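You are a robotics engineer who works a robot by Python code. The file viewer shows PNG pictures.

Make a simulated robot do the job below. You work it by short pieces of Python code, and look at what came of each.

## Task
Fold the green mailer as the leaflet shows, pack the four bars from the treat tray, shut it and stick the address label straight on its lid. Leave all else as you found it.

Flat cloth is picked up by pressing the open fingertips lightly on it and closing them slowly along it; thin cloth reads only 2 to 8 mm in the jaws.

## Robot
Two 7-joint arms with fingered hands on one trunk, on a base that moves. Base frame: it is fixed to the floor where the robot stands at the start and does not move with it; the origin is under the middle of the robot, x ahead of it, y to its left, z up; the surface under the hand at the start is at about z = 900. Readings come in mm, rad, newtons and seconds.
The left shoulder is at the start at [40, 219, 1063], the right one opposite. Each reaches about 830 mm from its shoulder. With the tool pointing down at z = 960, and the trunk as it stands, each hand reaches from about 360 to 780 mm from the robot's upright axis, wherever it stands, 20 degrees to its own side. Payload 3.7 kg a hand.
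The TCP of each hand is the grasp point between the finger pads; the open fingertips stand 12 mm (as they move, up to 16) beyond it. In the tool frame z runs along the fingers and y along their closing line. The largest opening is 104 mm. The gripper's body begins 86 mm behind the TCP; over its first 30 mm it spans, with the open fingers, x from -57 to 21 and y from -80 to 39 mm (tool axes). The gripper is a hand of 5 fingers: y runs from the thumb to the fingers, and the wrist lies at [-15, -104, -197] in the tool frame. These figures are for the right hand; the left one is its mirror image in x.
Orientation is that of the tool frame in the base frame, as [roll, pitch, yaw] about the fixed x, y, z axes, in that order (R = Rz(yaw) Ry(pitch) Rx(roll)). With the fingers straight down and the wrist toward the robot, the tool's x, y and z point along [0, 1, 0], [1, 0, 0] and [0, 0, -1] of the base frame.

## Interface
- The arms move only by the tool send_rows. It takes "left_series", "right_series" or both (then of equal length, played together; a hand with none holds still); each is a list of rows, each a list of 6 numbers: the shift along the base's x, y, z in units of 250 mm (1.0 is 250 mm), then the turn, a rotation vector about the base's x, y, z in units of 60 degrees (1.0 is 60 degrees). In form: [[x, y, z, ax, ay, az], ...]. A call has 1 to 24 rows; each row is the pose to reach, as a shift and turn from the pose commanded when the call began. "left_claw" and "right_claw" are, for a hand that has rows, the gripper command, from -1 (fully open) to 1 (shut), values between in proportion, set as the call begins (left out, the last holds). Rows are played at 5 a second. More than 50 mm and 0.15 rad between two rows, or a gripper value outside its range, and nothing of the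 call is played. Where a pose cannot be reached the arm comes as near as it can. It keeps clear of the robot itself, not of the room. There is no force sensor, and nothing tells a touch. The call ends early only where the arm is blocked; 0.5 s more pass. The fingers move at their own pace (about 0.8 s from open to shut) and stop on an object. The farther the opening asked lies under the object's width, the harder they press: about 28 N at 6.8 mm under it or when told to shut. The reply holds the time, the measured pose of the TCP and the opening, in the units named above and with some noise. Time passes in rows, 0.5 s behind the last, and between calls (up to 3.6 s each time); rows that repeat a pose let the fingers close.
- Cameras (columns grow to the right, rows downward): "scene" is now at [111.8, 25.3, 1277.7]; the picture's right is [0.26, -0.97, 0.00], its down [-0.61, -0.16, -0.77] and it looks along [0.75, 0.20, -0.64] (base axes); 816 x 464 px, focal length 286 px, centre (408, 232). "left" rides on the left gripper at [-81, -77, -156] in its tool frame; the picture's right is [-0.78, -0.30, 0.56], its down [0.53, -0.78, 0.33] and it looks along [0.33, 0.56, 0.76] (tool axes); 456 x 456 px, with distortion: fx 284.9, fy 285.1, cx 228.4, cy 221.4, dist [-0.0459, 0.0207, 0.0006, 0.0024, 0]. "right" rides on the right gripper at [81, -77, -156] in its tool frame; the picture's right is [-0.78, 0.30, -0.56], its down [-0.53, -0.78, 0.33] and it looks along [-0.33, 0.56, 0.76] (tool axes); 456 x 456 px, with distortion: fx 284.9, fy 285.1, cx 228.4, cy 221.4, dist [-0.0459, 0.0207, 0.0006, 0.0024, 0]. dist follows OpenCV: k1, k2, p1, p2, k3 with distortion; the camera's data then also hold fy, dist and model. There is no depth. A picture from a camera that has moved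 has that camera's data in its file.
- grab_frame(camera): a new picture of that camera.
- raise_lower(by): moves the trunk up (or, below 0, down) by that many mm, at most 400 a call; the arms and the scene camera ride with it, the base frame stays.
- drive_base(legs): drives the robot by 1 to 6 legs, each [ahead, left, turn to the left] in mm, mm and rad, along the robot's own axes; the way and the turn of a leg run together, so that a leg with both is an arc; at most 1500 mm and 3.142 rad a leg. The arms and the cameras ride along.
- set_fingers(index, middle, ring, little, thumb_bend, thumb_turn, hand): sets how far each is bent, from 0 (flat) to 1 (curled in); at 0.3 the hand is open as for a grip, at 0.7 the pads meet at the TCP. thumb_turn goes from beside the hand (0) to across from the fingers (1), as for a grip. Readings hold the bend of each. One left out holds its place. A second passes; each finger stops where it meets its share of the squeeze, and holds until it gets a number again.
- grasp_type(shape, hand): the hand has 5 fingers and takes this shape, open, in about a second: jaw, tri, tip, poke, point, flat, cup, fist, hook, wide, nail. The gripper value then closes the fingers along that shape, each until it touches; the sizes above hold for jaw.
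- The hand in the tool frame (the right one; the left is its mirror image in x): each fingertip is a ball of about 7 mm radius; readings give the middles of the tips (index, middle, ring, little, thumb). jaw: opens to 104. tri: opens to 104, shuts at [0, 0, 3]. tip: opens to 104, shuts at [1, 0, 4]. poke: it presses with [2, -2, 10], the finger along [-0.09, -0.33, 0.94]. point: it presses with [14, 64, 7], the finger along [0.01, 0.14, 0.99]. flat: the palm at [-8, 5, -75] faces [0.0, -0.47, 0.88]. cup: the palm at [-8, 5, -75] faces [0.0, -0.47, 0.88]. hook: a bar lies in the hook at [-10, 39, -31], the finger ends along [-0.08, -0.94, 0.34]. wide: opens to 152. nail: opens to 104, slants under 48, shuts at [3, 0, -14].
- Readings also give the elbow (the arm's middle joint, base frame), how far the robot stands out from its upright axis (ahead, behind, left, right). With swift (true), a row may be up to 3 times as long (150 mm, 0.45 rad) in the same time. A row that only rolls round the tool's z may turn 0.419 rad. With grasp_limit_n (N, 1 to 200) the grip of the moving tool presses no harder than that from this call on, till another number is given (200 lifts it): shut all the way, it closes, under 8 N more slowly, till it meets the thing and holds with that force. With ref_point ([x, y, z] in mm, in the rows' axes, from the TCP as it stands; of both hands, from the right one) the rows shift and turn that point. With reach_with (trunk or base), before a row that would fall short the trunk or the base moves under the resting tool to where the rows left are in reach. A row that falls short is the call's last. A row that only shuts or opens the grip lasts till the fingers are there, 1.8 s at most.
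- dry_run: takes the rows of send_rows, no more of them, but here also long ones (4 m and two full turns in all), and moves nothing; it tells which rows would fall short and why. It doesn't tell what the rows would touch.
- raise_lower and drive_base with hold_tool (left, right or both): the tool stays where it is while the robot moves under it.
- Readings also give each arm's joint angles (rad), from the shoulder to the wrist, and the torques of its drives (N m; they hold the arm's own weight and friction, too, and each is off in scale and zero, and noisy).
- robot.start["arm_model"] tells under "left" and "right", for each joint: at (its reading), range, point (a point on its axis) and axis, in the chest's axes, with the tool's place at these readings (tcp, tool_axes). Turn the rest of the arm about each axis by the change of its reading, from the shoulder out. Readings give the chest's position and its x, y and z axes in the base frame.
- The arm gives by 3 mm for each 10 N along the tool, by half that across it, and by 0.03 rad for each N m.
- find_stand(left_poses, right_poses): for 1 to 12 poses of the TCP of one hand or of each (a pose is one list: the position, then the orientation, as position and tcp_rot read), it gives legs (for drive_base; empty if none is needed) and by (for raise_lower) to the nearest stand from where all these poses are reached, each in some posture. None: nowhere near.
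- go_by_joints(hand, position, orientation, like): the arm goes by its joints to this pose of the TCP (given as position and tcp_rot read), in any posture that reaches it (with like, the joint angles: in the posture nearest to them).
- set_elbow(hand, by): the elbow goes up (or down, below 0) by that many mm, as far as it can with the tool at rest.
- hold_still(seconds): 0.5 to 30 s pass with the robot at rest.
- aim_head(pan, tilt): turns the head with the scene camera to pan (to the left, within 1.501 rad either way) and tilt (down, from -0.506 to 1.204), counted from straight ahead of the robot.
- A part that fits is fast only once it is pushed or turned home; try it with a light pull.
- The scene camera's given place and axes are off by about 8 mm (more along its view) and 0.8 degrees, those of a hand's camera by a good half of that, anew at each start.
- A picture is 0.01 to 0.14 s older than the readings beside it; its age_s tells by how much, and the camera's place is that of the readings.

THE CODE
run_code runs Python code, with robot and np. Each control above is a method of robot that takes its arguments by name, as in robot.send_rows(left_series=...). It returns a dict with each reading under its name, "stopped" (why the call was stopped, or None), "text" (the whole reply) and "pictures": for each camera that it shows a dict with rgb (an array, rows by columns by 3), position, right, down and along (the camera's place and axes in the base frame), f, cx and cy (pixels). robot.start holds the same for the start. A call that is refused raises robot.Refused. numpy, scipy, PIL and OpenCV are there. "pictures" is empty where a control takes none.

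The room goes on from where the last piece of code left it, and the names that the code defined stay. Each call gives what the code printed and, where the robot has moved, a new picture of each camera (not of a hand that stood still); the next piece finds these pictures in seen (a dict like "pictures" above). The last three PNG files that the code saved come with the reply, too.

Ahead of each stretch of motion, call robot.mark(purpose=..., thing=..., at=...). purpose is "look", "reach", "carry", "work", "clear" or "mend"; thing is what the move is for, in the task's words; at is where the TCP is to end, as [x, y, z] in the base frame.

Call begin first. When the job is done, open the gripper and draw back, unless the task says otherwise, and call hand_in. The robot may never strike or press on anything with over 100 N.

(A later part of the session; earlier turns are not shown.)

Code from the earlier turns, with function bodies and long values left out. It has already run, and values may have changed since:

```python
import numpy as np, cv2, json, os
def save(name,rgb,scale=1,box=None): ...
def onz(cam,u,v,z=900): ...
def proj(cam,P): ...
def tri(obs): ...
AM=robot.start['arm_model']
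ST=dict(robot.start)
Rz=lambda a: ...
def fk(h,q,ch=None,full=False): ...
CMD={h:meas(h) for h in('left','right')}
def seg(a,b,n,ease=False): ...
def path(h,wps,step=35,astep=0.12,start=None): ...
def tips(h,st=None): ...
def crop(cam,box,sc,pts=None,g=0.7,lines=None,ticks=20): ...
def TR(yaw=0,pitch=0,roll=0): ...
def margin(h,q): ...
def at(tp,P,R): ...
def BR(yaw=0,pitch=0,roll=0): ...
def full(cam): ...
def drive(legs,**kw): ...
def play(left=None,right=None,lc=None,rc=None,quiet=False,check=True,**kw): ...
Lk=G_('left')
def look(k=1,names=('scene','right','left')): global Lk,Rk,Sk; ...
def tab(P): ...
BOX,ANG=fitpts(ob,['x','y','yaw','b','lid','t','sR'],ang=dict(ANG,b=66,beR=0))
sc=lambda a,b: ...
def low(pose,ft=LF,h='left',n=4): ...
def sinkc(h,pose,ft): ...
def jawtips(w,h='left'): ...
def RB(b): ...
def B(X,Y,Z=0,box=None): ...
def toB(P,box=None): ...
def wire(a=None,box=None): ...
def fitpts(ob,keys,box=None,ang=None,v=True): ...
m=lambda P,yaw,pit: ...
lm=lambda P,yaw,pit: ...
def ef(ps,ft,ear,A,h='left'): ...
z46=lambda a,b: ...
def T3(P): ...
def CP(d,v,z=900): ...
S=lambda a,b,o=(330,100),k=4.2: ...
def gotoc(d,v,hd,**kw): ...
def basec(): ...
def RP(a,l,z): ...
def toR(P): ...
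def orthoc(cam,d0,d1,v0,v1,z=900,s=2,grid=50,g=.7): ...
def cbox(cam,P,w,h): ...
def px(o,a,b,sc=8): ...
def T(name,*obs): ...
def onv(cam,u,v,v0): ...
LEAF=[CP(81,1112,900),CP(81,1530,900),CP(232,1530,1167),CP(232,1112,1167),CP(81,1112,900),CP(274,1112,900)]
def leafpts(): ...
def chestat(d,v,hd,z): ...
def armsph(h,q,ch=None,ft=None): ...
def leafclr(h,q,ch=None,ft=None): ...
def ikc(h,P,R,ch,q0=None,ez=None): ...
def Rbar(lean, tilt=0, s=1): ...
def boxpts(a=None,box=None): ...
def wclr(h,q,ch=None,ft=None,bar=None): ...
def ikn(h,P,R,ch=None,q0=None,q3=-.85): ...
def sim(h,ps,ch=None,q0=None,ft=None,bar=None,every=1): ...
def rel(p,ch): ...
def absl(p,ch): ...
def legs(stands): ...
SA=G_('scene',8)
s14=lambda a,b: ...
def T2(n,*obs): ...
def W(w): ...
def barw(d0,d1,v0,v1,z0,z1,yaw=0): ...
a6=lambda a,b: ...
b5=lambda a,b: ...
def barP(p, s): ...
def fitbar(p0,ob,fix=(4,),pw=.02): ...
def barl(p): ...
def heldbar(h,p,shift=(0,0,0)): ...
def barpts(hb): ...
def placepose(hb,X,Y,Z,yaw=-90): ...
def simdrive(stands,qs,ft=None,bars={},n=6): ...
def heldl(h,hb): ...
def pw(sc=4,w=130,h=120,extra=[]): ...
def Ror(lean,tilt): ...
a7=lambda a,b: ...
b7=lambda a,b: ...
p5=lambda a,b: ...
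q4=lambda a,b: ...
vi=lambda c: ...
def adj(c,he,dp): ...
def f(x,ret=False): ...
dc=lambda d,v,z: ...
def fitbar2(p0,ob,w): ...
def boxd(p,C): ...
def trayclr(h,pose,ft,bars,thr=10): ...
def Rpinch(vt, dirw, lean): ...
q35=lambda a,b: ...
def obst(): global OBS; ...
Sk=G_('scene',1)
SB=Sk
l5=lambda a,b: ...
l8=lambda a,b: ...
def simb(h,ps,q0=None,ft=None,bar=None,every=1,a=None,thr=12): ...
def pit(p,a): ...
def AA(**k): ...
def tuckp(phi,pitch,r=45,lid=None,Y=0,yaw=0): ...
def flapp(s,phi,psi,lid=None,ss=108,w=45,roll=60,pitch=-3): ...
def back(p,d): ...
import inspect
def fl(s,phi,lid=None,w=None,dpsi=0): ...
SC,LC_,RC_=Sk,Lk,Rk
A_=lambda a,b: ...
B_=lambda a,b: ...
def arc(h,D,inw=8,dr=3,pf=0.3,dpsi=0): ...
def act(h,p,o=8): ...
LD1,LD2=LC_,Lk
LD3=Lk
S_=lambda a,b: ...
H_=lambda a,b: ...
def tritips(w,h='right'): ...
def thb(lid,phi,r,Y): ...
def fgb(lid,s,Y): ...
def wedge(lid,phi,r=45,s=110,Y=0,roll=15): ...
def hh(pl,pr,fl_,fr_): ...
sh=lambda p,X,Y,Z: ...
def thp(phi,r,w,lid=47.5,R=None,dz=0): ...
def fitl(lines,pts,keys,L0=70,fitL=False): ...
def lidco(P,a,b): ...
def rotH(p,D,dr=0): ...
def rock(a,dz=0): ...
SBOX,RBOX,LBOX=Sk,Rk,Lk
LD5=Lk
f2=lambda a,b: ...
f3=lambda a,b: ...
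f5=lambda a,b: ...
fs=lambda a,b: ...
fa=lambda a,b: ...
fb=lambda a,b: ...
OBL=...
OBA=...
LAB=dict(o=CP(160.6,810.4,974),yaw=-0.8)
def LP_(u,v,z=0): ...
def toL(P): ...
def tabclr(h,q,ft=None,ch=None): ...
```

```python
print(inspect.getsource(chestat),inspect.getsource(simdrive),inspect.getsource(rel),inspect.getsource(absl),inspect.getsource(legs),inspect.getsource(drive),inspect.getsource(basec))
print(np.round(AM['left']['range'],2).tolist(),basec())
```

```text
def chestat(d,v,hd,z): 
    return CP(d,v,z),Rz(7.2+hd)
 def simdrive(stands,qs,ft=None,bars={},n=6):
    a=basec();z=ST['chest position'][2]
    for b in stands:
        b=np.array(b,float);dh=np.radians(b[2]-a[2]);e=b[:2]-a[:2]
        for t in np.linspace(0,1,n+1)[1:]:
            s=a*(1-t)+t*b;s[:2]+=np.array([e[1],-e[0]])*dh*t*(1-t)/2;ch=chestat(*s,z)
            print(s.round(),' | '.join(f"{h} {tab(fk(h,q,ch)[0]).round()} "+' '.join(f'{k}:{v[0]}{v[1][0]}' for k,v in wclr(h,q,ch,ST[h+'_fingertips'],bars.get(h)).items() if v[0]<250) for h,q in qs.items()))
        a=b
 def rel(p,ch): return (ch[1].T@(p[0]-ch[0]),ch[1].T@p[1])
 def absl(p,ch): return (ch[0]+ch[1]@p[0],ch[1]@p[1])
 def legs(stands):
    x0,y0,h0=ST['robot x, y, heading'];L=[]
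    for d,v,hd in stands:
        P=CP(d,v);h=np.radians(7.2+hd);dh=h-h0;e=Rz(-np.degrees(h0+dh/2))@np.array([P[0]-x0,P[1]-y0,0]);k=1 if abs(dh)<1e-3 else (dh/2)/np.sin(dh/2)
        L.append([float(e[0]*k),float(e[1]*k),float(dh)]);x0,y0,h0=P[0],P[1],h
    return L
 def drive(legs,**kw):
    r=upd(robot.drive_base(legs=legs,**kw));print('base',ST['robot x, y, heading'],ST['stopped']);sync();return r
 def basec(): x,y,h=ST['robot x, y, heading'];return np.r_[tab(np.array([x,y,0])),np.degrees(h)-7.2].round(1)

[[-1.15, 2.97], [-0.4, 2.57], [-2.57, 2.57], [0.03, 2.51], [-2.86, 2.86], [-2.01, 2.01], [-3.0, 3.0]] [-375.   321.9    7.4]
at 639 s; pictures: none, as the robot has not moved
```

```python
print(ST['chest position'],tab(np.array(ST['chest position'])))
pick=at([0,0,3],LP_(13,0,0),TR(LAB['yaw'],68,0))
pre=(pick[0]+Rz(LAB['yaw'])@[-45,0,12],pick[1])
lift=at([0,0,3],LP_(8,0,75),TR(LAB['yaw'],80,0))
place0=at([0,0,3],B(-41,-20,81+40),BR(0,70,0));place1=at([0,0,3],B(-41,-20,81+18),BR(0,55,0))
press=at([-10,7,4],B(48,-20,89),BR(60,25,0))
def chain(h,ps,ch,q=None,q3=-.85,ft=None,n=5,v=True):
    out=[];cur=None
    for p in ps:
        for s in([p] if cur is None else seg(cur,p,n)): q,e=ikn(h,*s,ch,q,q3)
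        cur=p;pts=fk(h,q,ch,True)[2];m=margin(h,q)
        out.append(f"e{e:.0f} m{m.min():.2f}({m.argmin()+1}) q567 {q[4]:.1f},{q[5]:.1f},{q[6]:.1f} sw{np.linalg.norm(pts[5]-pts[1]):.0f} T{tabclr(h,q,ft,ch)[0]}")
    if v: print('   ',h,' | '.join(out))
    return q
for z in(1184,1100):
  for d,v,hd in((-375,480,7),(-375,560,7),(-360,620,0),(-360,540,0),(-360,600,-10)):
    print(z,d,v,hd);ch=chestat(d,v,hd,z)
    chain('left',[pick,lift,place0,place1],ch,ft=tritips(0,'left'));chain('right',[press],ch)
```

```text
[-35.8, -201.7, 1183.8] [-370.9  325.9]
1184 -375 480 7
    left e0 m0.49(7) q567 -1.5,-0.6,2.5 sw421 T20 | e0 m0.41(7) q567 -1.6,-0.7,2.6 sw409 T45 | e0 m0.00(2) q567 -1.7,-0.9,1.4 sw482 T74 | e0 m0.00(2) q567 -1.3,-1.0,1.1 sw469 T86
    right e0 m1.00(4) q567 1.8,-0.9,-0.7 sw470 T59
1184 -375 560 7
    left e0 m0.66(4) q567 -1.3,-0.6,2.1 sw399 T20 | e0 m0.61(4) q567 -1.5,-0.7,2.2 sw387 T45 | e12 m0.00(2) q567 -1.0,-1.5,1.6 sw527 T75 | e12 m0.00(2) q567 -0.6,-1.5,1.5 sw515 T86
    right e0 m0.83(5) q567 2.0,-1.0,-0.9 sw489 T59
1184 -360 620 0
    left e0 m0.50(4) q567 -1.2,-0.8,1.9 sw360 T20 | e0 m0.44(4) q567 -1.4,-0.9,2.0 sw346 T45 | e30 m0.00(2) q567 -1.0,-1.5,1.6 sw531 T75 | e30 m0.00(2) q567 -0.6,-1.6,1.5 sw521 T86
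    right e0 m0.96(6) q567 -1.0,1.0,2.0 sw519 T59
1184 -360 540 0
    left e0 m0.55(4) q567 -1.3,-0.8,2.3 sw372 T20 | e0 m0.49(4) q567 -1.4,-0.9,2.3 sw358 T45 | e0 m0.00(2) q567 -1.6,-1.2,1.4 sw503 T74 | e0 m0.00(2) q567 -1.2,-1.3,1.2 sw490 T86
    right e0 m0.92(5) q567 1.9,-1.0,-0.9 sw493 T59
1184 -360 600 -10
    left e0 m0.40(4) q567 -1.2,-1.1,2.1 sw335 T20 | e0 m0.34(4) q567 -1.3,-1.2,2.1 sw319 T45 | e0 m0.00(2) q567 -1.5,-1.4,1.4 sw529 T74 | e0 m0.00(2) q567 -1.1,-1.5,1.3 sw516 T86
    right e0 m0.81(6) q567 1.9,-1.2,-1.1 sw546 T59
1100 -375 480 7
    left e0 m0.59(4) q567 -1.1,-0.5,2.2 sw381 T20 | e0 m0.56(4) q567 -1.3,-0.6,2.4 sw375 T45 | e0 m0.00(2) q567 -1.4,-1.0,1.1 sw456 T74 | e0 m0.00(2) q567 -1.0,-1.3,0.9 sw448 T86
    right e0 m0.98(4) q567 1.8,-1.0,-0.6 sw467 T59
1100 -375 560 7
    left e0 m0.49(4) q567 -0.9,-0.6,1.8 sw357 T20 | e0 m0.46(4) q567 -1.1,-0.7,2.0 sw350 T45 | e13 m0.00(2) q567 -0.7,-1.6,1.5 sw503 T65 | e15 m0.00(2) q567 -0.3,-1.7,1.5 sw495 T84
    right e0 m0.86(5) q567 2.0,-1.1,-0.8 sw486 T59
1100 -360 620 0
    left e0 m0.31(4) q567 -0.9,-0.9,1.7 sw312 T20 | e0 m0.28(4) q567 -1.0,-0.9,1.8 sw304 T45 | e30 m0.00(2) q567 -0.7,-1.6,1.5 sw509 T49 | e31 m0.00(2) q567 -0.3,-1.7,1.5 sw502 T74
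    right e0 m0.79(6) q567 2.0,-1.2,-0.9 sw516 T59
1100 -360 540 0
    left e0 m0.36(4) q567 -1.0,-0.8,2.1 sw326 T20 | e0 m0.33(4) q567 -1.1,-0.9,2.2 sw318 T45 | e0 m0.00(2) q567 -1.3,-1.3,1.1 sw478 T70 | e0 m0.00(2) q567 -1.0,-1.5,1.0 sw471 T65
    right e0 m0.91(6) q567 1.9,-1.1,-0.7 sw490 T59
1100 -360 600 -10
    left e0 m0.20(4) q567 -0.9,-1.1,2.0 sw283 T20 | e0 m0.16(4) q567 -1.1,-1.1,2.0 sw273 T45 | e0 m0.00(2) q567 -1.3,-1.5,1.2 sw504 T54 | e0 m0.00(2) q567 -0.9,-1.6,1.1 sw498 T37
    right e0 m0.74(6) q567 1.9,-1.3,-0.9 sw544 T59
at 639 s; pictures: none, as the robot has not moved
```

```python
for z in(1184,1110):
  for d,v,hd in((-375,322,7.4),(-375,400,7),(-375,440,0),(-400,440,7),(-375,440,-10),(-400,480,-10)):
    print(z,d,v,hd);ch=chestat(d+4,v+4,hd,z)
    chain('left',[pick,lift,place0,place1],ch,ft=tritips(0,'left'));chain('right',[press],ch)
```

```text
1184 -375 322 7.4
    left e19 m0.00(7) q567 -1.6,-0.8,3.0 sw477 T26 | e19 m0.00(7) q567 -1.6,-1.0,3.0 sw466 T51 | e0 m0.45(2) q567 -1.3,-0.9,1.2 sw387 T74 | e0 m0.40(2) q567 -0.9,-1.0,0.9 sw370 T86
    right e0 m0.96(2) q567 1.4,-0.8,-0.3 sw466 T59
1184 -375 400 7
    left e0 m0.10(7) q567 -1.7,-0.6,2.9 sw452 T20 | e0 m0.07(7) q567 -1.8,-0.8,2.9 sw441 T45 | e0 m0.19(2) q567 -1.5,-0.8,1.2 sw429 T74 | e0 m0.12(2) q567 -1.2,-0.9,0.9 sw414 T86
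    right e0 m0.95(4) q567 1.6,-0.8,-0.5 sw461 T59
1184 -375 440 0
    left e0 m0.31(7) q567 -1.5,-0.8,2.7 sw415 T20 | e0 m0.27(7) q567 -1.6,-0.9,2.7 sw403 T45 | e0 m0.18(2) q567 -1.6,-0.9,1.3 sw437 T74 | e0 m0.11(2) q567 -1.3,-1.0,0.9 sw422 T86
    right e0 m1.01(2) q567 1.6,-0.9,-0.7 sw488 T59
1184 -400 440 7
    left e0 m0.27(7) q567 -1.7,-0.6,2.7 sw451 T20 | e0 m0.22(7) q567 -1.7,-0.7,2.8 sw440 T45 | e0 m0.07(2) q567 -1.6,-0.8,1.3 sw471 T74 | e0 m0.02(2) q567 -1.2,-0.9,1.0 sw457 T86
    right e0 m1.08(4) q567 1.7,-0.9,-0.7 sw487 T59
1184 -375 440 -10
    left e0 m0.25(7) q567 -1.4,-1.1,2.8 sw396 T20 | e0 m0.22(7) q567 -1.4,-1.3,2.8 sw382 T45 | e0 m0.35(2) q567 -1.5,-1.1,1.2 sw410 T74 | e0 m0.30(2) q567 -1.2,-1.2,1.0 sw394 T86
    right e0 m0.72(2) q567 1.6,-1.0,-0.8 sw526 T59
1184 -400 480 -10
    left e0 m0.41(7) q567 -1.3,-1.0,2.6 sw394 T20 | e0 m0.37(7) q567 -1.4,-1.2,2.6 sw380 T45 | e0 m0.25(2) q567 -1.5,-1.1,1.3 sw452 T74 | e0 m0.21(2) q567 -1.2,-1.2,1.0 sw438 T86
    right e0 m0.73(2) q567 1.8,-1.0,-1.0 sw555 T59
1110 -375 322 7.4
    left e14 m0.00(7) q567 -1.6,-0.6,3.0 sw451 T24 | e16 m0.00(7) q567 -1.6,-0.8,3.0 sw444 T49 | e0 m0.42(2) q567 -1.1,-1.0,1.0 sw356 T74 | e0 m0.35(2) q567 -0.8,-1.2,0.7 sw345 T86
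    right e0 m0.96(4) q567 1.4,-0.9,-0.2 sw463 T59
1110 -375 400 7
    left e0 m0.24(7) q567 -1.5,-0.5,2.8 sw419 T20 | e0 m0.18(7) q567 -1.6,-0.6,2.8 sw412 T45 | e0 m0.15(2) q567 -1.3,-0.9,1.0 sw402 T74 | e0 m0.05(2) q567 -1.0,-1.1,0.7 sw392 T86
    right e0 m0.93(4) q567 1.6,-0.9,-0.4 sw457 T59
1110 -375 440 0
    left e0 m0.42(7) q567 -1.3,-0.7,2.6 sw379 T20 | e0 m0.35(7) q567 -1.4,-0.8,2.7 sw371 T45 | e0 m0.14(2) q567 -1.4,-1.0,1.0 sw410 T74 | e0 m0.05(2) q567 -1.1,-1.1,0.7 sw401 T86
    right e0 m0.99(6) q567 1.7,-1.0,-0.5 sw485 T59
1110 -400 440 7
    left e0 m0.49(7) q567 -1.4,-0.5,2.5 sw418 T20 | e0 m0.38(7) q567 -1.5,-0.6,2.6 sw411 T45 | e0 m0.04(2) q567 -1.4,-0.9,1.0 sw446 T74 | e0 m0.00(2) q567 -1.0,-1.1,0.8 sw437 T86
    right e0 m1.02(6) q567 1.7,-1.0,-0.6 sw484 T59
1110 -375 440 -10
    left e0 m0.25(7) q567 -1.2,-1.1,2.8 sw357 T20 | e0 m0.21(7) q567 -1.3,-1.3,2.8 sw348 T45 | e0 m0.32(2) q567 -1.3,-1.2,1.0 sw381 T68 | e0 m0.25(2) q567 -1.1,-1.4,0.8 sw371 T77
    right e0 m0.76(2) q567 1.7,-1.0,-0.7 sw523 T59
1110 -400 480 -10
    left e0 m0.46(7) q567 -1.2,-1.0,2.5 sw355 T20 | e0 m0.41(7) q567 -1.2,-1.1,2.6 sw346 T45 | e0 m0.23(2) q567 -1.3,-1.2,1.0 sw426 T72 | e0 m0.18(2) q567 -1.1,-1.3,0.9 sw417 T83
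    right e0 m0.72(2) q567 1.7,-1.1,-0.8 sw552 T59
at 639 s; pictures: none, as the robot has not moved
```

```python
save('a.png',crop(SBOX,(345,180,490,285),7.5,g=.7))
save('b.png',crop(RBOX,(0,230,190,440),5,g=.55))
save('c.png',crop(LBOX,(230,220,456,456),4.5,g=.55))
```

```text
at 639 s; pictures: a.png, b.png, c.png
```

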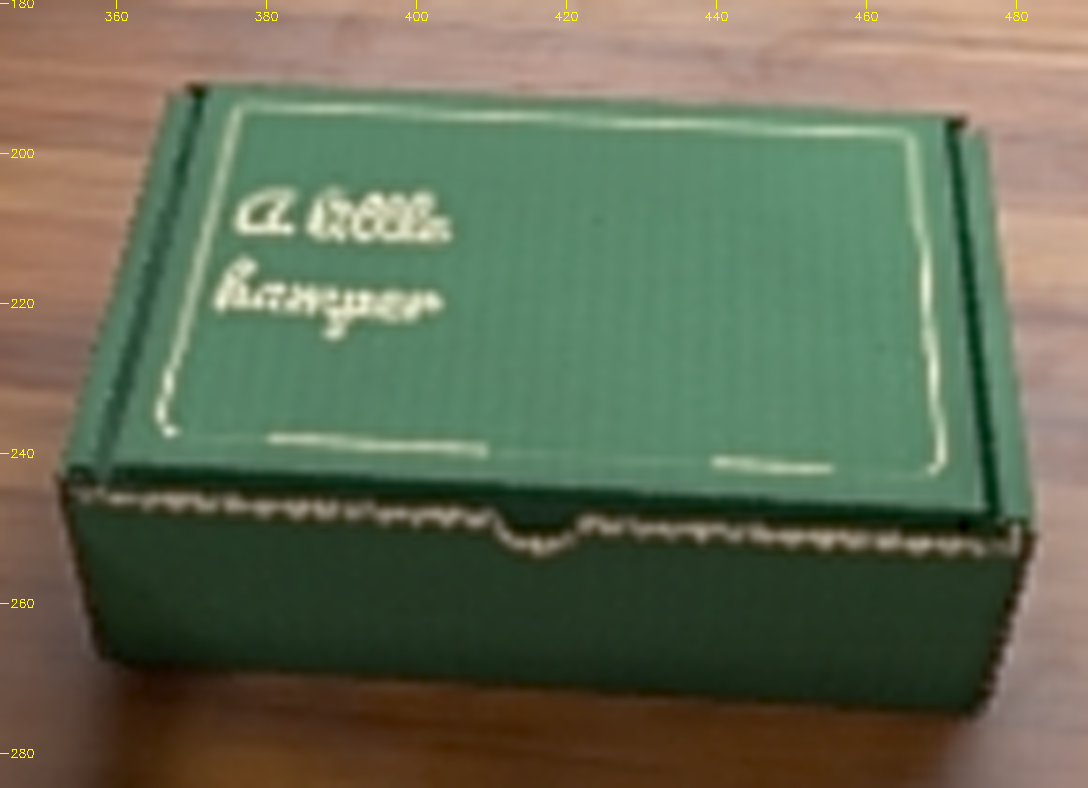

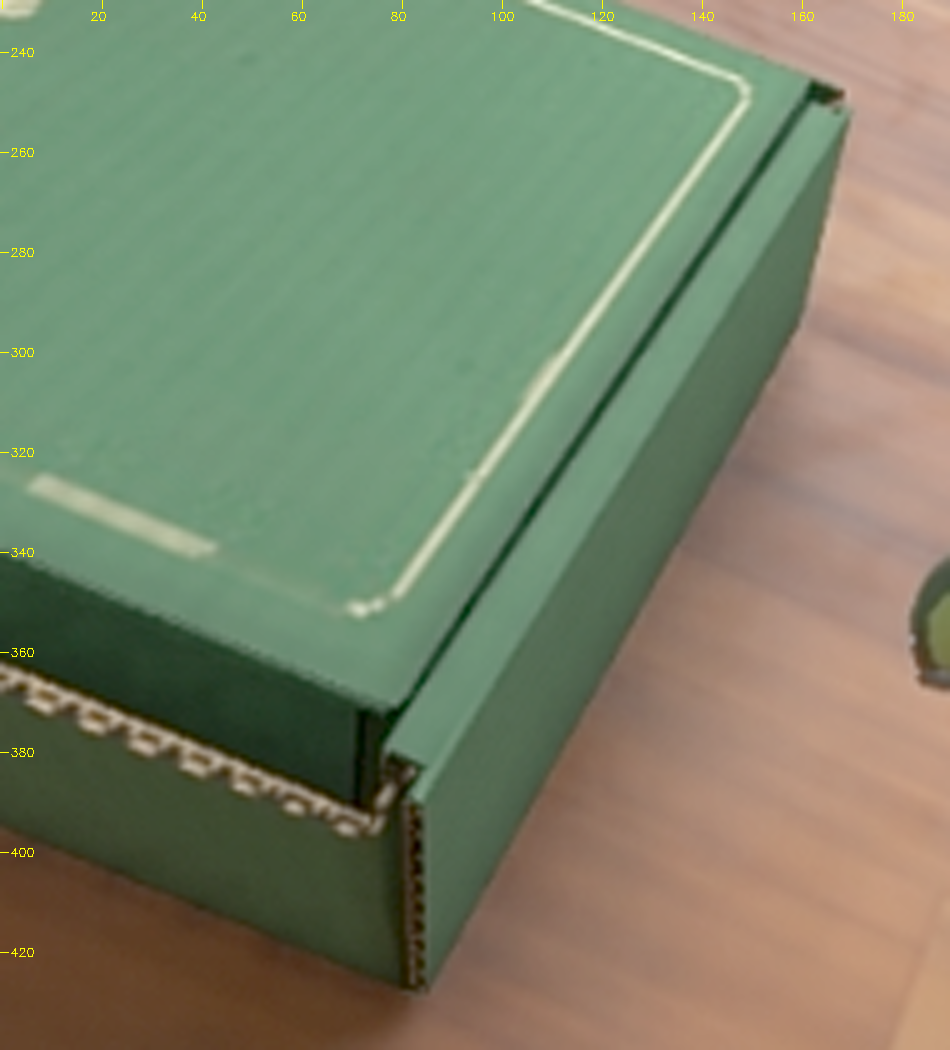

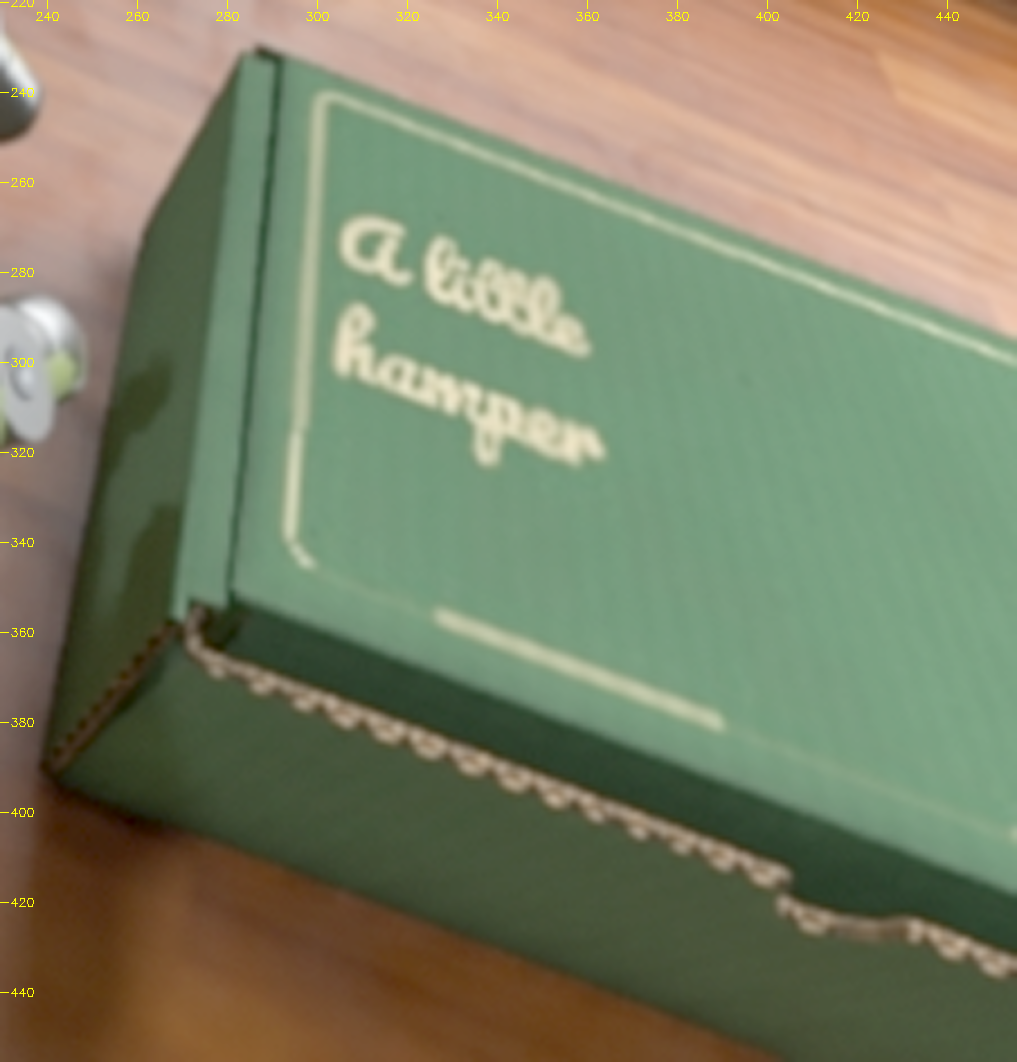

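```python
gs=lambda a,b:(SBOX,*px((345,180),a,b,7.5));gr_=lambda a,b:(RBOX,*px((0,230),a,b,5));gl_=lambda a,b:(LBOX,*px((230,220),a,b,4.5))
OLID={'BL':[gs(207,87),gl_(282,57)],'FL':[gs(118,467),gl_(234,596)],'BR':[gs(948,117),gr_(810,80)],'FR':[gs(985,513),gr_(392,710)],
'fBL':[gs(236,105),gl_(322,92)],'fFL':[gs(155,432),gl_(287,556)],'fBR':[gs(912,134),gr_(756,84)],'fFR':[gs(942,474),gr_(378,620)]}
for k,v in OLID.items():
    X,e=tri(v);print(k,toB(X).round(1),e,[toB(onz(*o,z=902+80))[:2].round(1).tolist() for o in v])
cams={k:v for k,v in globals().items() if isinstance(v,dict) and 'rgb' in v and 'position' in v}
print([(k,tab(np.array(v['position'])).round().tolist(),v['rgb'].shape[1]) for k,v in cams.items() if tab(np.array(v['position']))[1]>900])
print(LEAF if not isinstance(LEAF,np.ndarray) else LEAF.shape)
```

```text
BL [ 83.  115.4  77.3] [0.5, 0.5] [[78.7, 114.4], [80.1, 116.4]]
FL [-68.2 113.9  69.5] [1.2, 1.2] [[-79.0, 110.8], [-73.3, 117.3]]
BR [  80.9 -111.3   79.8] [0.8, 0.8] [[79.5, -111.3], [81.9, -111.0]]
FR [ -70.5 -110.5   72.1] [1.1, 1.1] [[-78.7, -109.2], [-72.7, -112.0]]
fBL [ 72.5 104.5  79.1] [0.5, 0.5] [[70.5, 104.1], [72.1, 104.7]]
fFL [-58.5 105.5  73. ] [1.0, 1.0] [[-66.1, 103.5], [-62.0, 108.0]]
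fBR [  75.7 -100.5   77.2] [1.0, 1.0] [[70.6, -100.0], [74.2, -101.0]]
fFR [ -59.7 -100.5   73.5] [0.5, 0.5] [[-66.2, -99.4], [-62.1, -102.3]]
[('c', [-187.0, 1598.0], 816), ('SA', [-188.0, 978.0], 816), ('LA', [-482.0, 1393.0], 456), ('RB1', [383.0, 1040.0], 456), ('RB2', [388.0, 1042.0], 456), ('RB3', [182.0, 976.0], 456), ('RB4', [362.0, 1170.0], 456), ('RB5', [355.0, 1272.0], 456), ('RB6', [366.0, 1276.0], 456), ('RB7', [426.0, 1285.0], 456), ('RB8', [430.0, 1284.0], 456), ('Sl', [-187.0, 1068.0], 816), ('LB1', [261.0, 1633.0], 456), ('SB', [-187.0, 1598.0], 816), ('LB2', [379.0, 1505.0], 456)]
[array([314. , 634.9, 900. ]), array([ 261.6, 1049.6,  900. ]), array([ 411.4, 1068.5, 1167. ]), array([ 463.8,  653.8, 1167. ]), array([314. , 634.9, 900. ]), array([505.5, 659.1, 900. ])]
at 639 s; pictures: none, as the robot has not moved
```

```python
L0,L1_,L2,L3=[np.array(x) for x in LEAF[:4]]
pc=L0+(L1_-L0)*0.12+(L3-L0)*0.27
res=[]
for k,v in cams.items():
    d=pc-np.array(v['position'])
    if d@v['along']<50: continue
    uv=proj(v,pc)[0];H,W_=v['rgb'].shape[:2]
    if 10<uv[0]<W_-10 and 10<uv[1]<H-10:
        e=np.linalg.norm(proj(v,pc+(L1_-L0)*.1)[0]-uv)*np.linalg.norm(proj(v,pc+(L3-L0)*.1)[0]-uv);res.append((round(e),k,uv.round().tolist()))
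res.sort(reverse=True);print(res[:8])
def leafim(v,s=2.6):
    w=int(418*s);h=int(307*s);U,V=np.meshgrid(np.linspace(1.02,-.02,w),np.linspace(1.02,-.02,h));P=L0+U.ravel()[:,None]*(L1_-L0)+V.ravel()[:,None]*(L3-L0)
    uv=proj(v,P).astype(np.float32);return cv2.remap(np.asarray(v['rgb']),uv[:,0].reshape(h,w),uv[:,1].reshape(h,w),cv2.INTER_CUBIC)
for n,(e,k,uv) in zip('abc',res): save(n+'.png',leafim(cams[k]))
```

```text
[(366, 'Sl', [438.0, 314.0]), (365, 's0', [76.0, 222.0]), (351, 'c0', [83.0, 224.0]), (308, 'SA', [377.0, 300.0]), (306, 'c', [610.0, 293.0]), (306, 'SB', [610.0, 293.0]), (243, 'LA', [134.0, 142.0]), (226, 'SC', [72.0, 207.0])]
at 639 s; pictures: a.png, b.png, c.png
```

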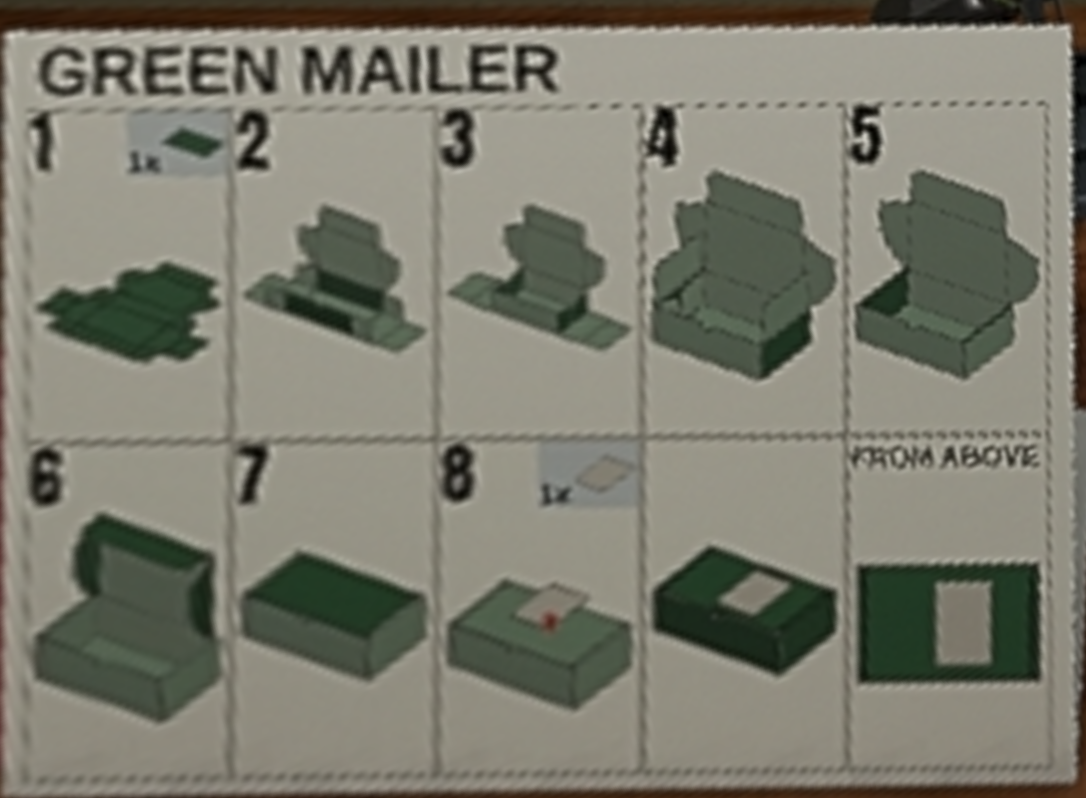

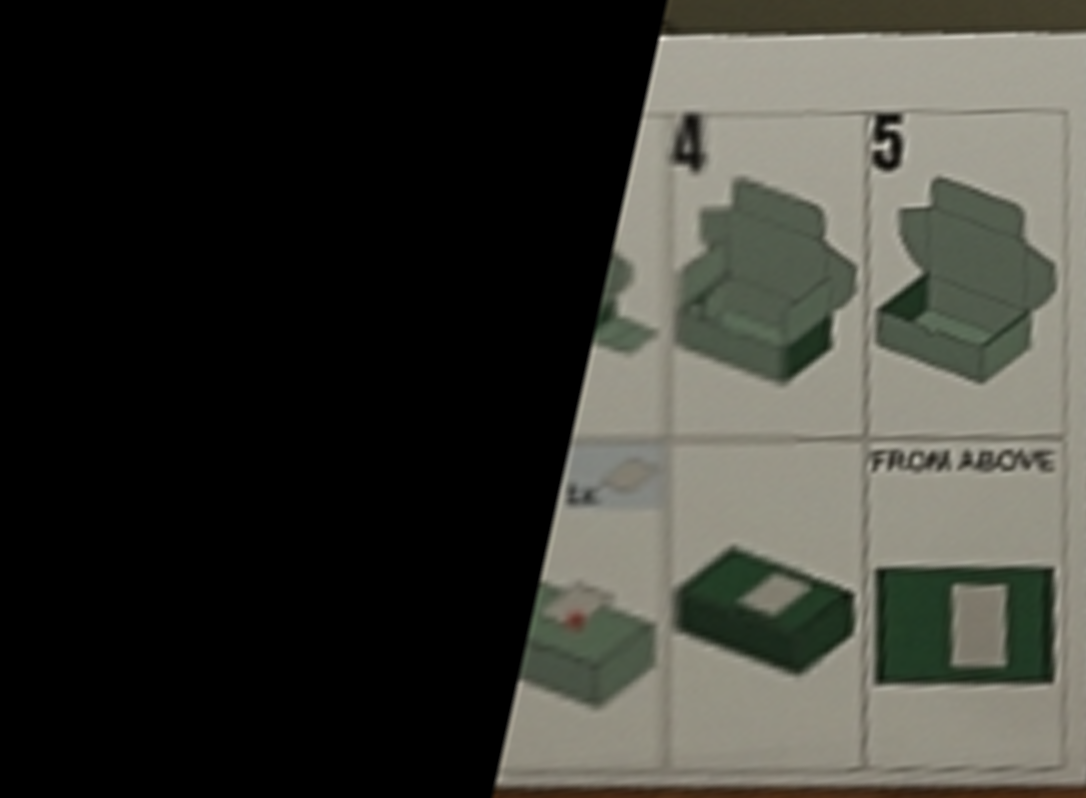

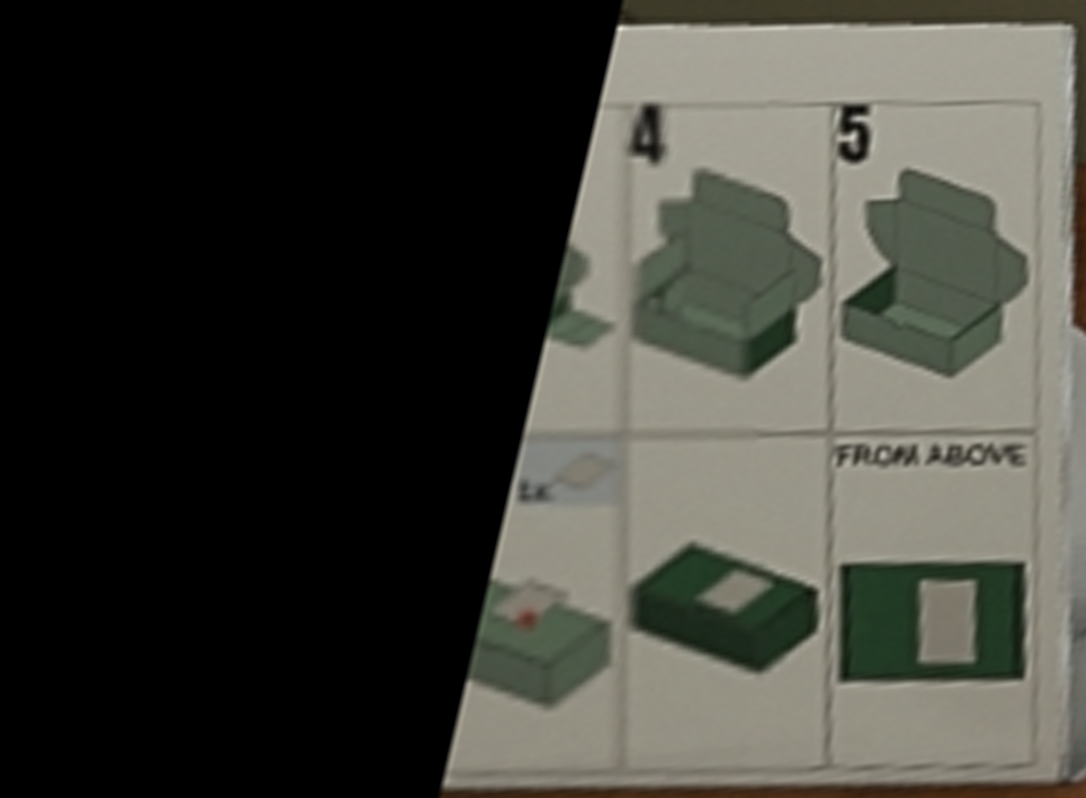

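```python
BOX['c']=B(0,2,0);ANG.update(lid=92.5,t=88,f=86.5,lfL=88,lfR=88)
obst()
STD=(-395,480,-8)
qs={h:np.array(ST[h+'_joint angles']) for h in('left','right')}
simdrive([STD],qs,n=4)
ch0=chestat(*basec(),ST['chest position'][2]);ch1=chestat(*STD,ST['chest position'][2])
cl1=absl(rel(CMD['left'],ch0),ch1);cr1=absl(rel(CMD['right'],ch0),ch1)
print(tab(cl1[0]),cl1[0][2],toB(cr1[0]))
PP_=68
pick=at([0,0,3],LP_(14,0,0),TR(LAB['yaw'],PP_,0))
pre=(pick[0]+Rz(LAB['yaw'])@[-50,0,14],TR(LAB['yaw'],PP_-3,0))
P=path('left',[pre],start=cl1,step=30,astep=.13)
q=qs['left']
for p in P+[pick]:
    q,e=ikn('left',*p,ch1,q);m=margin('left',q)
    print(toL(p[0]).round(),round(e),m.min().round(2),m.argmin()+1,np.round(q[4:],1),tabclr('left',q,tritips(30,'left'),ch1),wclr('left',q,ch1,tritips(30,'left')))
```

```text
[-384.  361.    4.] left [100. 564.] disp:138h box:69h | right [152. 193.] box:83h
[-390.  400.   -0.] left [106. 570.] disp:125h box:73h | right [133. 197.] box:82h
[-394.  440.   -4.] left [113. 576.] disp:114h box:79h | right [114. 202.] box:85h
[-395.  480.   -8.] left [120. 582.] disp:104h box:83h | right [ 96. 209.] box:89h
[125.3 582.7] 1037.0 [ -92.7 -165.2  175. ]
[  -7. -207.   58.] 0 0.19 4 [ 0.2 -0.9  2.1] (115, np.int64(155)) {'leaf': (313, 'up'), 'disp': (87, 'hand'), 'box': (93, 'hand'), 'bask': (828, 'up'), 'wall': (1138, 'up')}
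[ -10. -184.   53.] 0 0.18 4 [ 0.1 -0.9  2.1] (108, np.int64(155)) {'leaf': (326, 'up'), 'disp': (80, 'hand'), 'box': (113, 'hand'), 'bask': (824, 'up'), 'wall': (1128, 'up')}
[ -14. -161.   49.] 0 0.18 4 [-0.1 -0.8  2.2] (100, np.int64(155)) {'leaf': (338, 'fore'), 'disp': (69, 'hand'), 'box': (135, 'hand'), 'bask': (823, 'up'), 'wall': (1120, 'up')}
[ -17. -138.   44.] 0 0.18 4 [-0.3 -0.8  2.2] (94, np.int64(155)) {'leaf': (342, 'fore'), 'disp': (64, 'hand'), 'box': (158, 'hand'), 'bask': (823, 'up'), 'wall': (1113, 'up')}
[ -21. -115.   39.] 0 0.2 4 [-0.5 -0.8  2.3] (87, np.int64(155)) {'leaf': (329, 'hand'), 'disp': (47, 'hand'), 'box': (182, 'hand'), 'bask': (824, 'up'), 'wall': (1108, 'up')}
[-25. -92.  34.] 0 0.23 4 [-0.7 -0.8  2.4] (80, np.int64(155)) {'leaf': (311, 'hand'), 'disp': (36, 'hand'), 'box': (206, 'hand'), 'bask': (825, 'up'), 'wall': (1105, 'up')}
[-28. -69.  29.] 0 0.27 4 [-0.9 -0.9  2.5] (74, np.int64(155)) {'leaf': (294, 'hand'), 'disp': (34, 'hand'), 'box': (231, 'hand'), 'bask': (827, 'up'), 'wall': (1104, 'up')}
[-32. -46.  25.] 0 0.33 4 [-1.  -0.9  2.5] (68, np.int64(155)) {'leaf': (277, 'hand'), 'disp': (33, 'hand'), 'box': (252, 'hand'), 'bask': (829, 'up'), 'wall': (1103, 'up')}
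[-35. -23.  20.] 0 0.39 4 [-1.2 -1.   2.6] (63, np.int64(155)) {'leaf': (260, 'hand'), 'disp': (31, 'hand'), 'box': (264, 'hand'), 'bask': (829, 'up'), 'wall': (1102, 'up')}
[-39.   0.  15.] 0 0.41 7 [-1.3 -1.1  2.6] (58, np.int64(155)) {'leaf': (244, 'hand'), 'disp': (30, 'hand'), 'box': (280, 'hand'), 'bask': (829, 'up'), 'wall': (1102, 'up')}
[11. -0.  1.] 0 0.41 7 [-1.4 -0.9  2.6] (20, np.int64(162)) {'leaf': (239, 'hand'), 'disp': (7, 'hand'), 'box': (249, 'hand'), 'bask': (825, 'up'), 'wall': (1114, 'up')}
at 639 s; pictures: none, as the robot has not moved
```

```python
robot.mark(purpose='reach',thing="address label",at=pick[0].tolist())
drive(legs([STD]));print(basec())
P=path('left',[pre],step=32,astep=.135)
play(left=P,lc=W(32))
def labw(o=None):
    return [np.array([LP_(0,38,0),LP_(0,-38,0),LP_(114,-38,0),LP_(114,38,0),LP_(0,38,0)])]
look(3);LD6,SD6=Lk,Sk
u,v=proj(Sk,LP_(50,0))[0];bx=(int(u)-70,int(v)-55,int(u)+70,int(v)+55);print(bx)
save('a.png',crop(Sk,bx,7.5,lines=labw()));save('b.png',crop(Lk,full(Lk),2.2,lines=labw()))
print([toL(t).round().tolist() for t in tips('left')])
```

```text
base [-78.8, -51.5, -0.014] None
[-394.7  480.3   -8. ]
left p [389.9 343.3 987.7] err [-2.1 -2.9 -1.4] rerr [-0.1 -0.  -0. ] w 29.1 q [0.31, 1.57, -1.13, 2.07, -1.28, -1.1, 2.57] elb [-13.3, 485.0, 1171.5]
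t 643.4 stopped None chest [-75.9, -47.5, 1184.2]
(153, 165, 293, 275)
[[-27.0, -12.0, 33.0], [-27.0, 6.0, 33.0], [-94.0, 22.0, 30.0], [-100.0, 33.0, 33.0], [-48.0, -2.0, -9.0]]
at 643 s; pictures: scene, right, left, a.png, b.png
```

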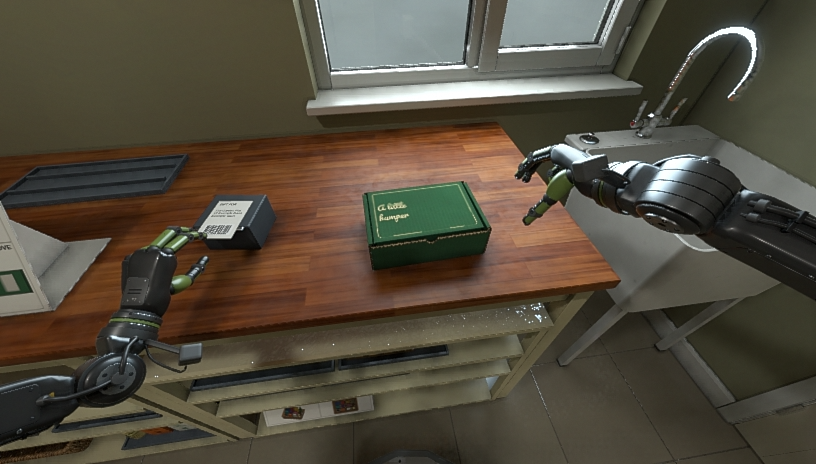

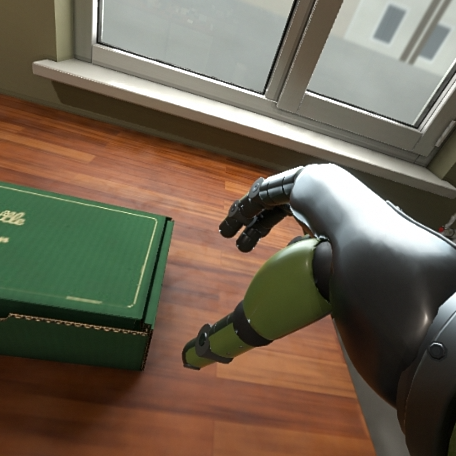

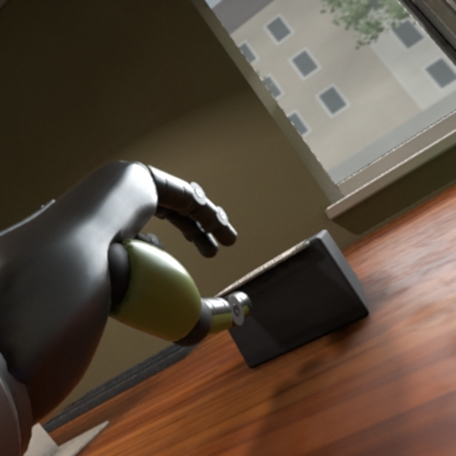

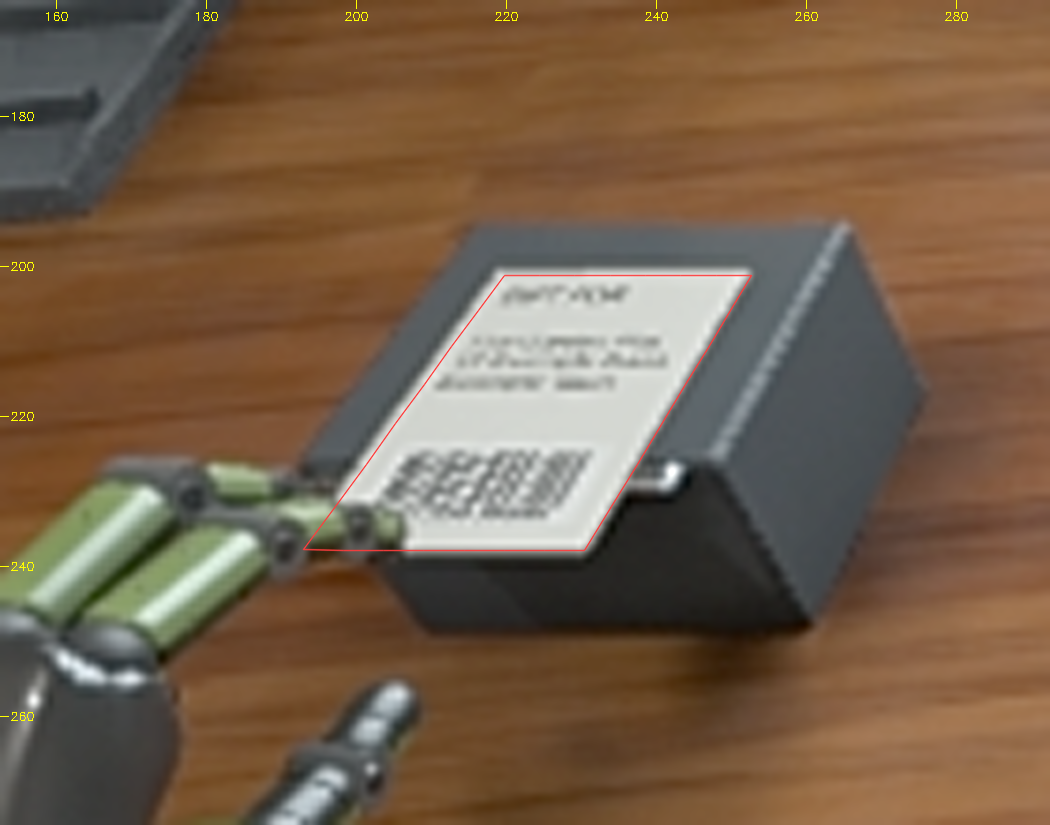

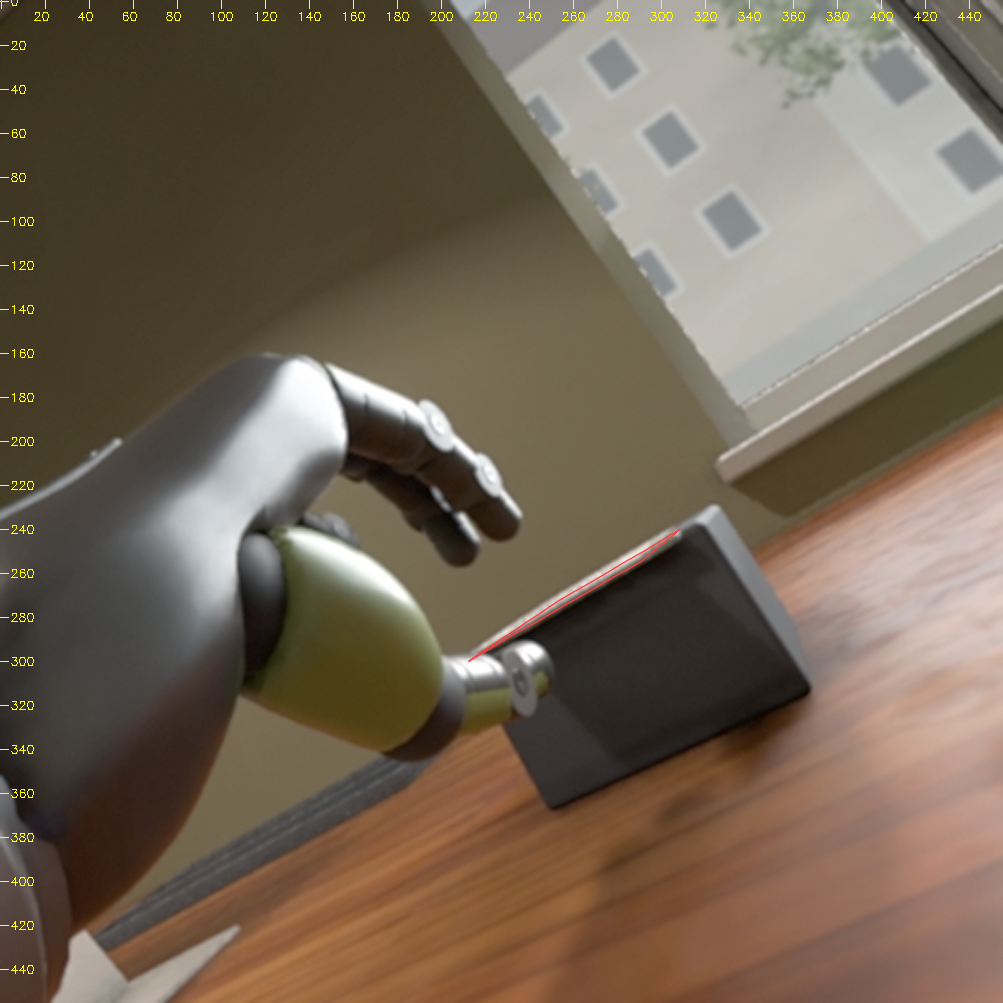

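```python
pick=at([0,0,3],LP_(15.5,2,1.5),TR(LAB['yaw'],PP_,0))
mid=(pick[0]+Rz(LAB['yaw'])@[-26,0,2],pick[1])
play(left=path('left',[(*mid,16),(*pick,13)]),lc=W(22),quiet=True)
print([toL(t).round(1).tolist() for t in tips('left')],tabclr('left',np.array(ST['left_joint angles']),ST['left_fingertips']))
play(left=[pick]*4,lc=1,grasp_limit_n=6)
print([toL(t).round(1).tolist() for t in tips('left')],ST['left_fingertips'],ST['left_bend'])
look(3)
save('a.png',crop(Sk,bx,7.5,lines=labw()));save('b.png',crop(Lk,(130,130,400,400),3.8,lines=labw()))
```

```text
[[22.5, -6.5, 17.2], [22.7, 10.9, 17.0], [-41.1, 26.9, 15.7], [-46.5, 38.1, 17.7], [7.9, 2.2, -17.6]] (22, np.int64(162))
left p [442.8 347.1 977.3] err [-0.7 -0.4  0.7] rerr [-0.2 -0.  -0.2] w 0.0 q [0.38, 1.4, -1.07, 1.88, -1.34, -1.0, 2.6] elb [8.1, 479.1, 1122.4]
t 647.7 stopped None chest [-76.0, -47.7, 1184.2]
[[17.9, -7.2, 7.1], [17.8, 10.5, 6.2], [-47.5, 27.6, 19.1], [-52.2, 38.1, 21.3], [11.4, 1.3, -5.2]] [[-8.8, 5.7, 4.1], [8.9, 4.9, 4.2], [25.7, -7.5, -61.2], [36.2, -7.2, -66.5], [-0.3, -8.1, 2.6]] [0.7, 0.7, 0.99, 1.0, 0.69, 1.0]
at 648 s; pictures: scene, left, a.png, b.png
```

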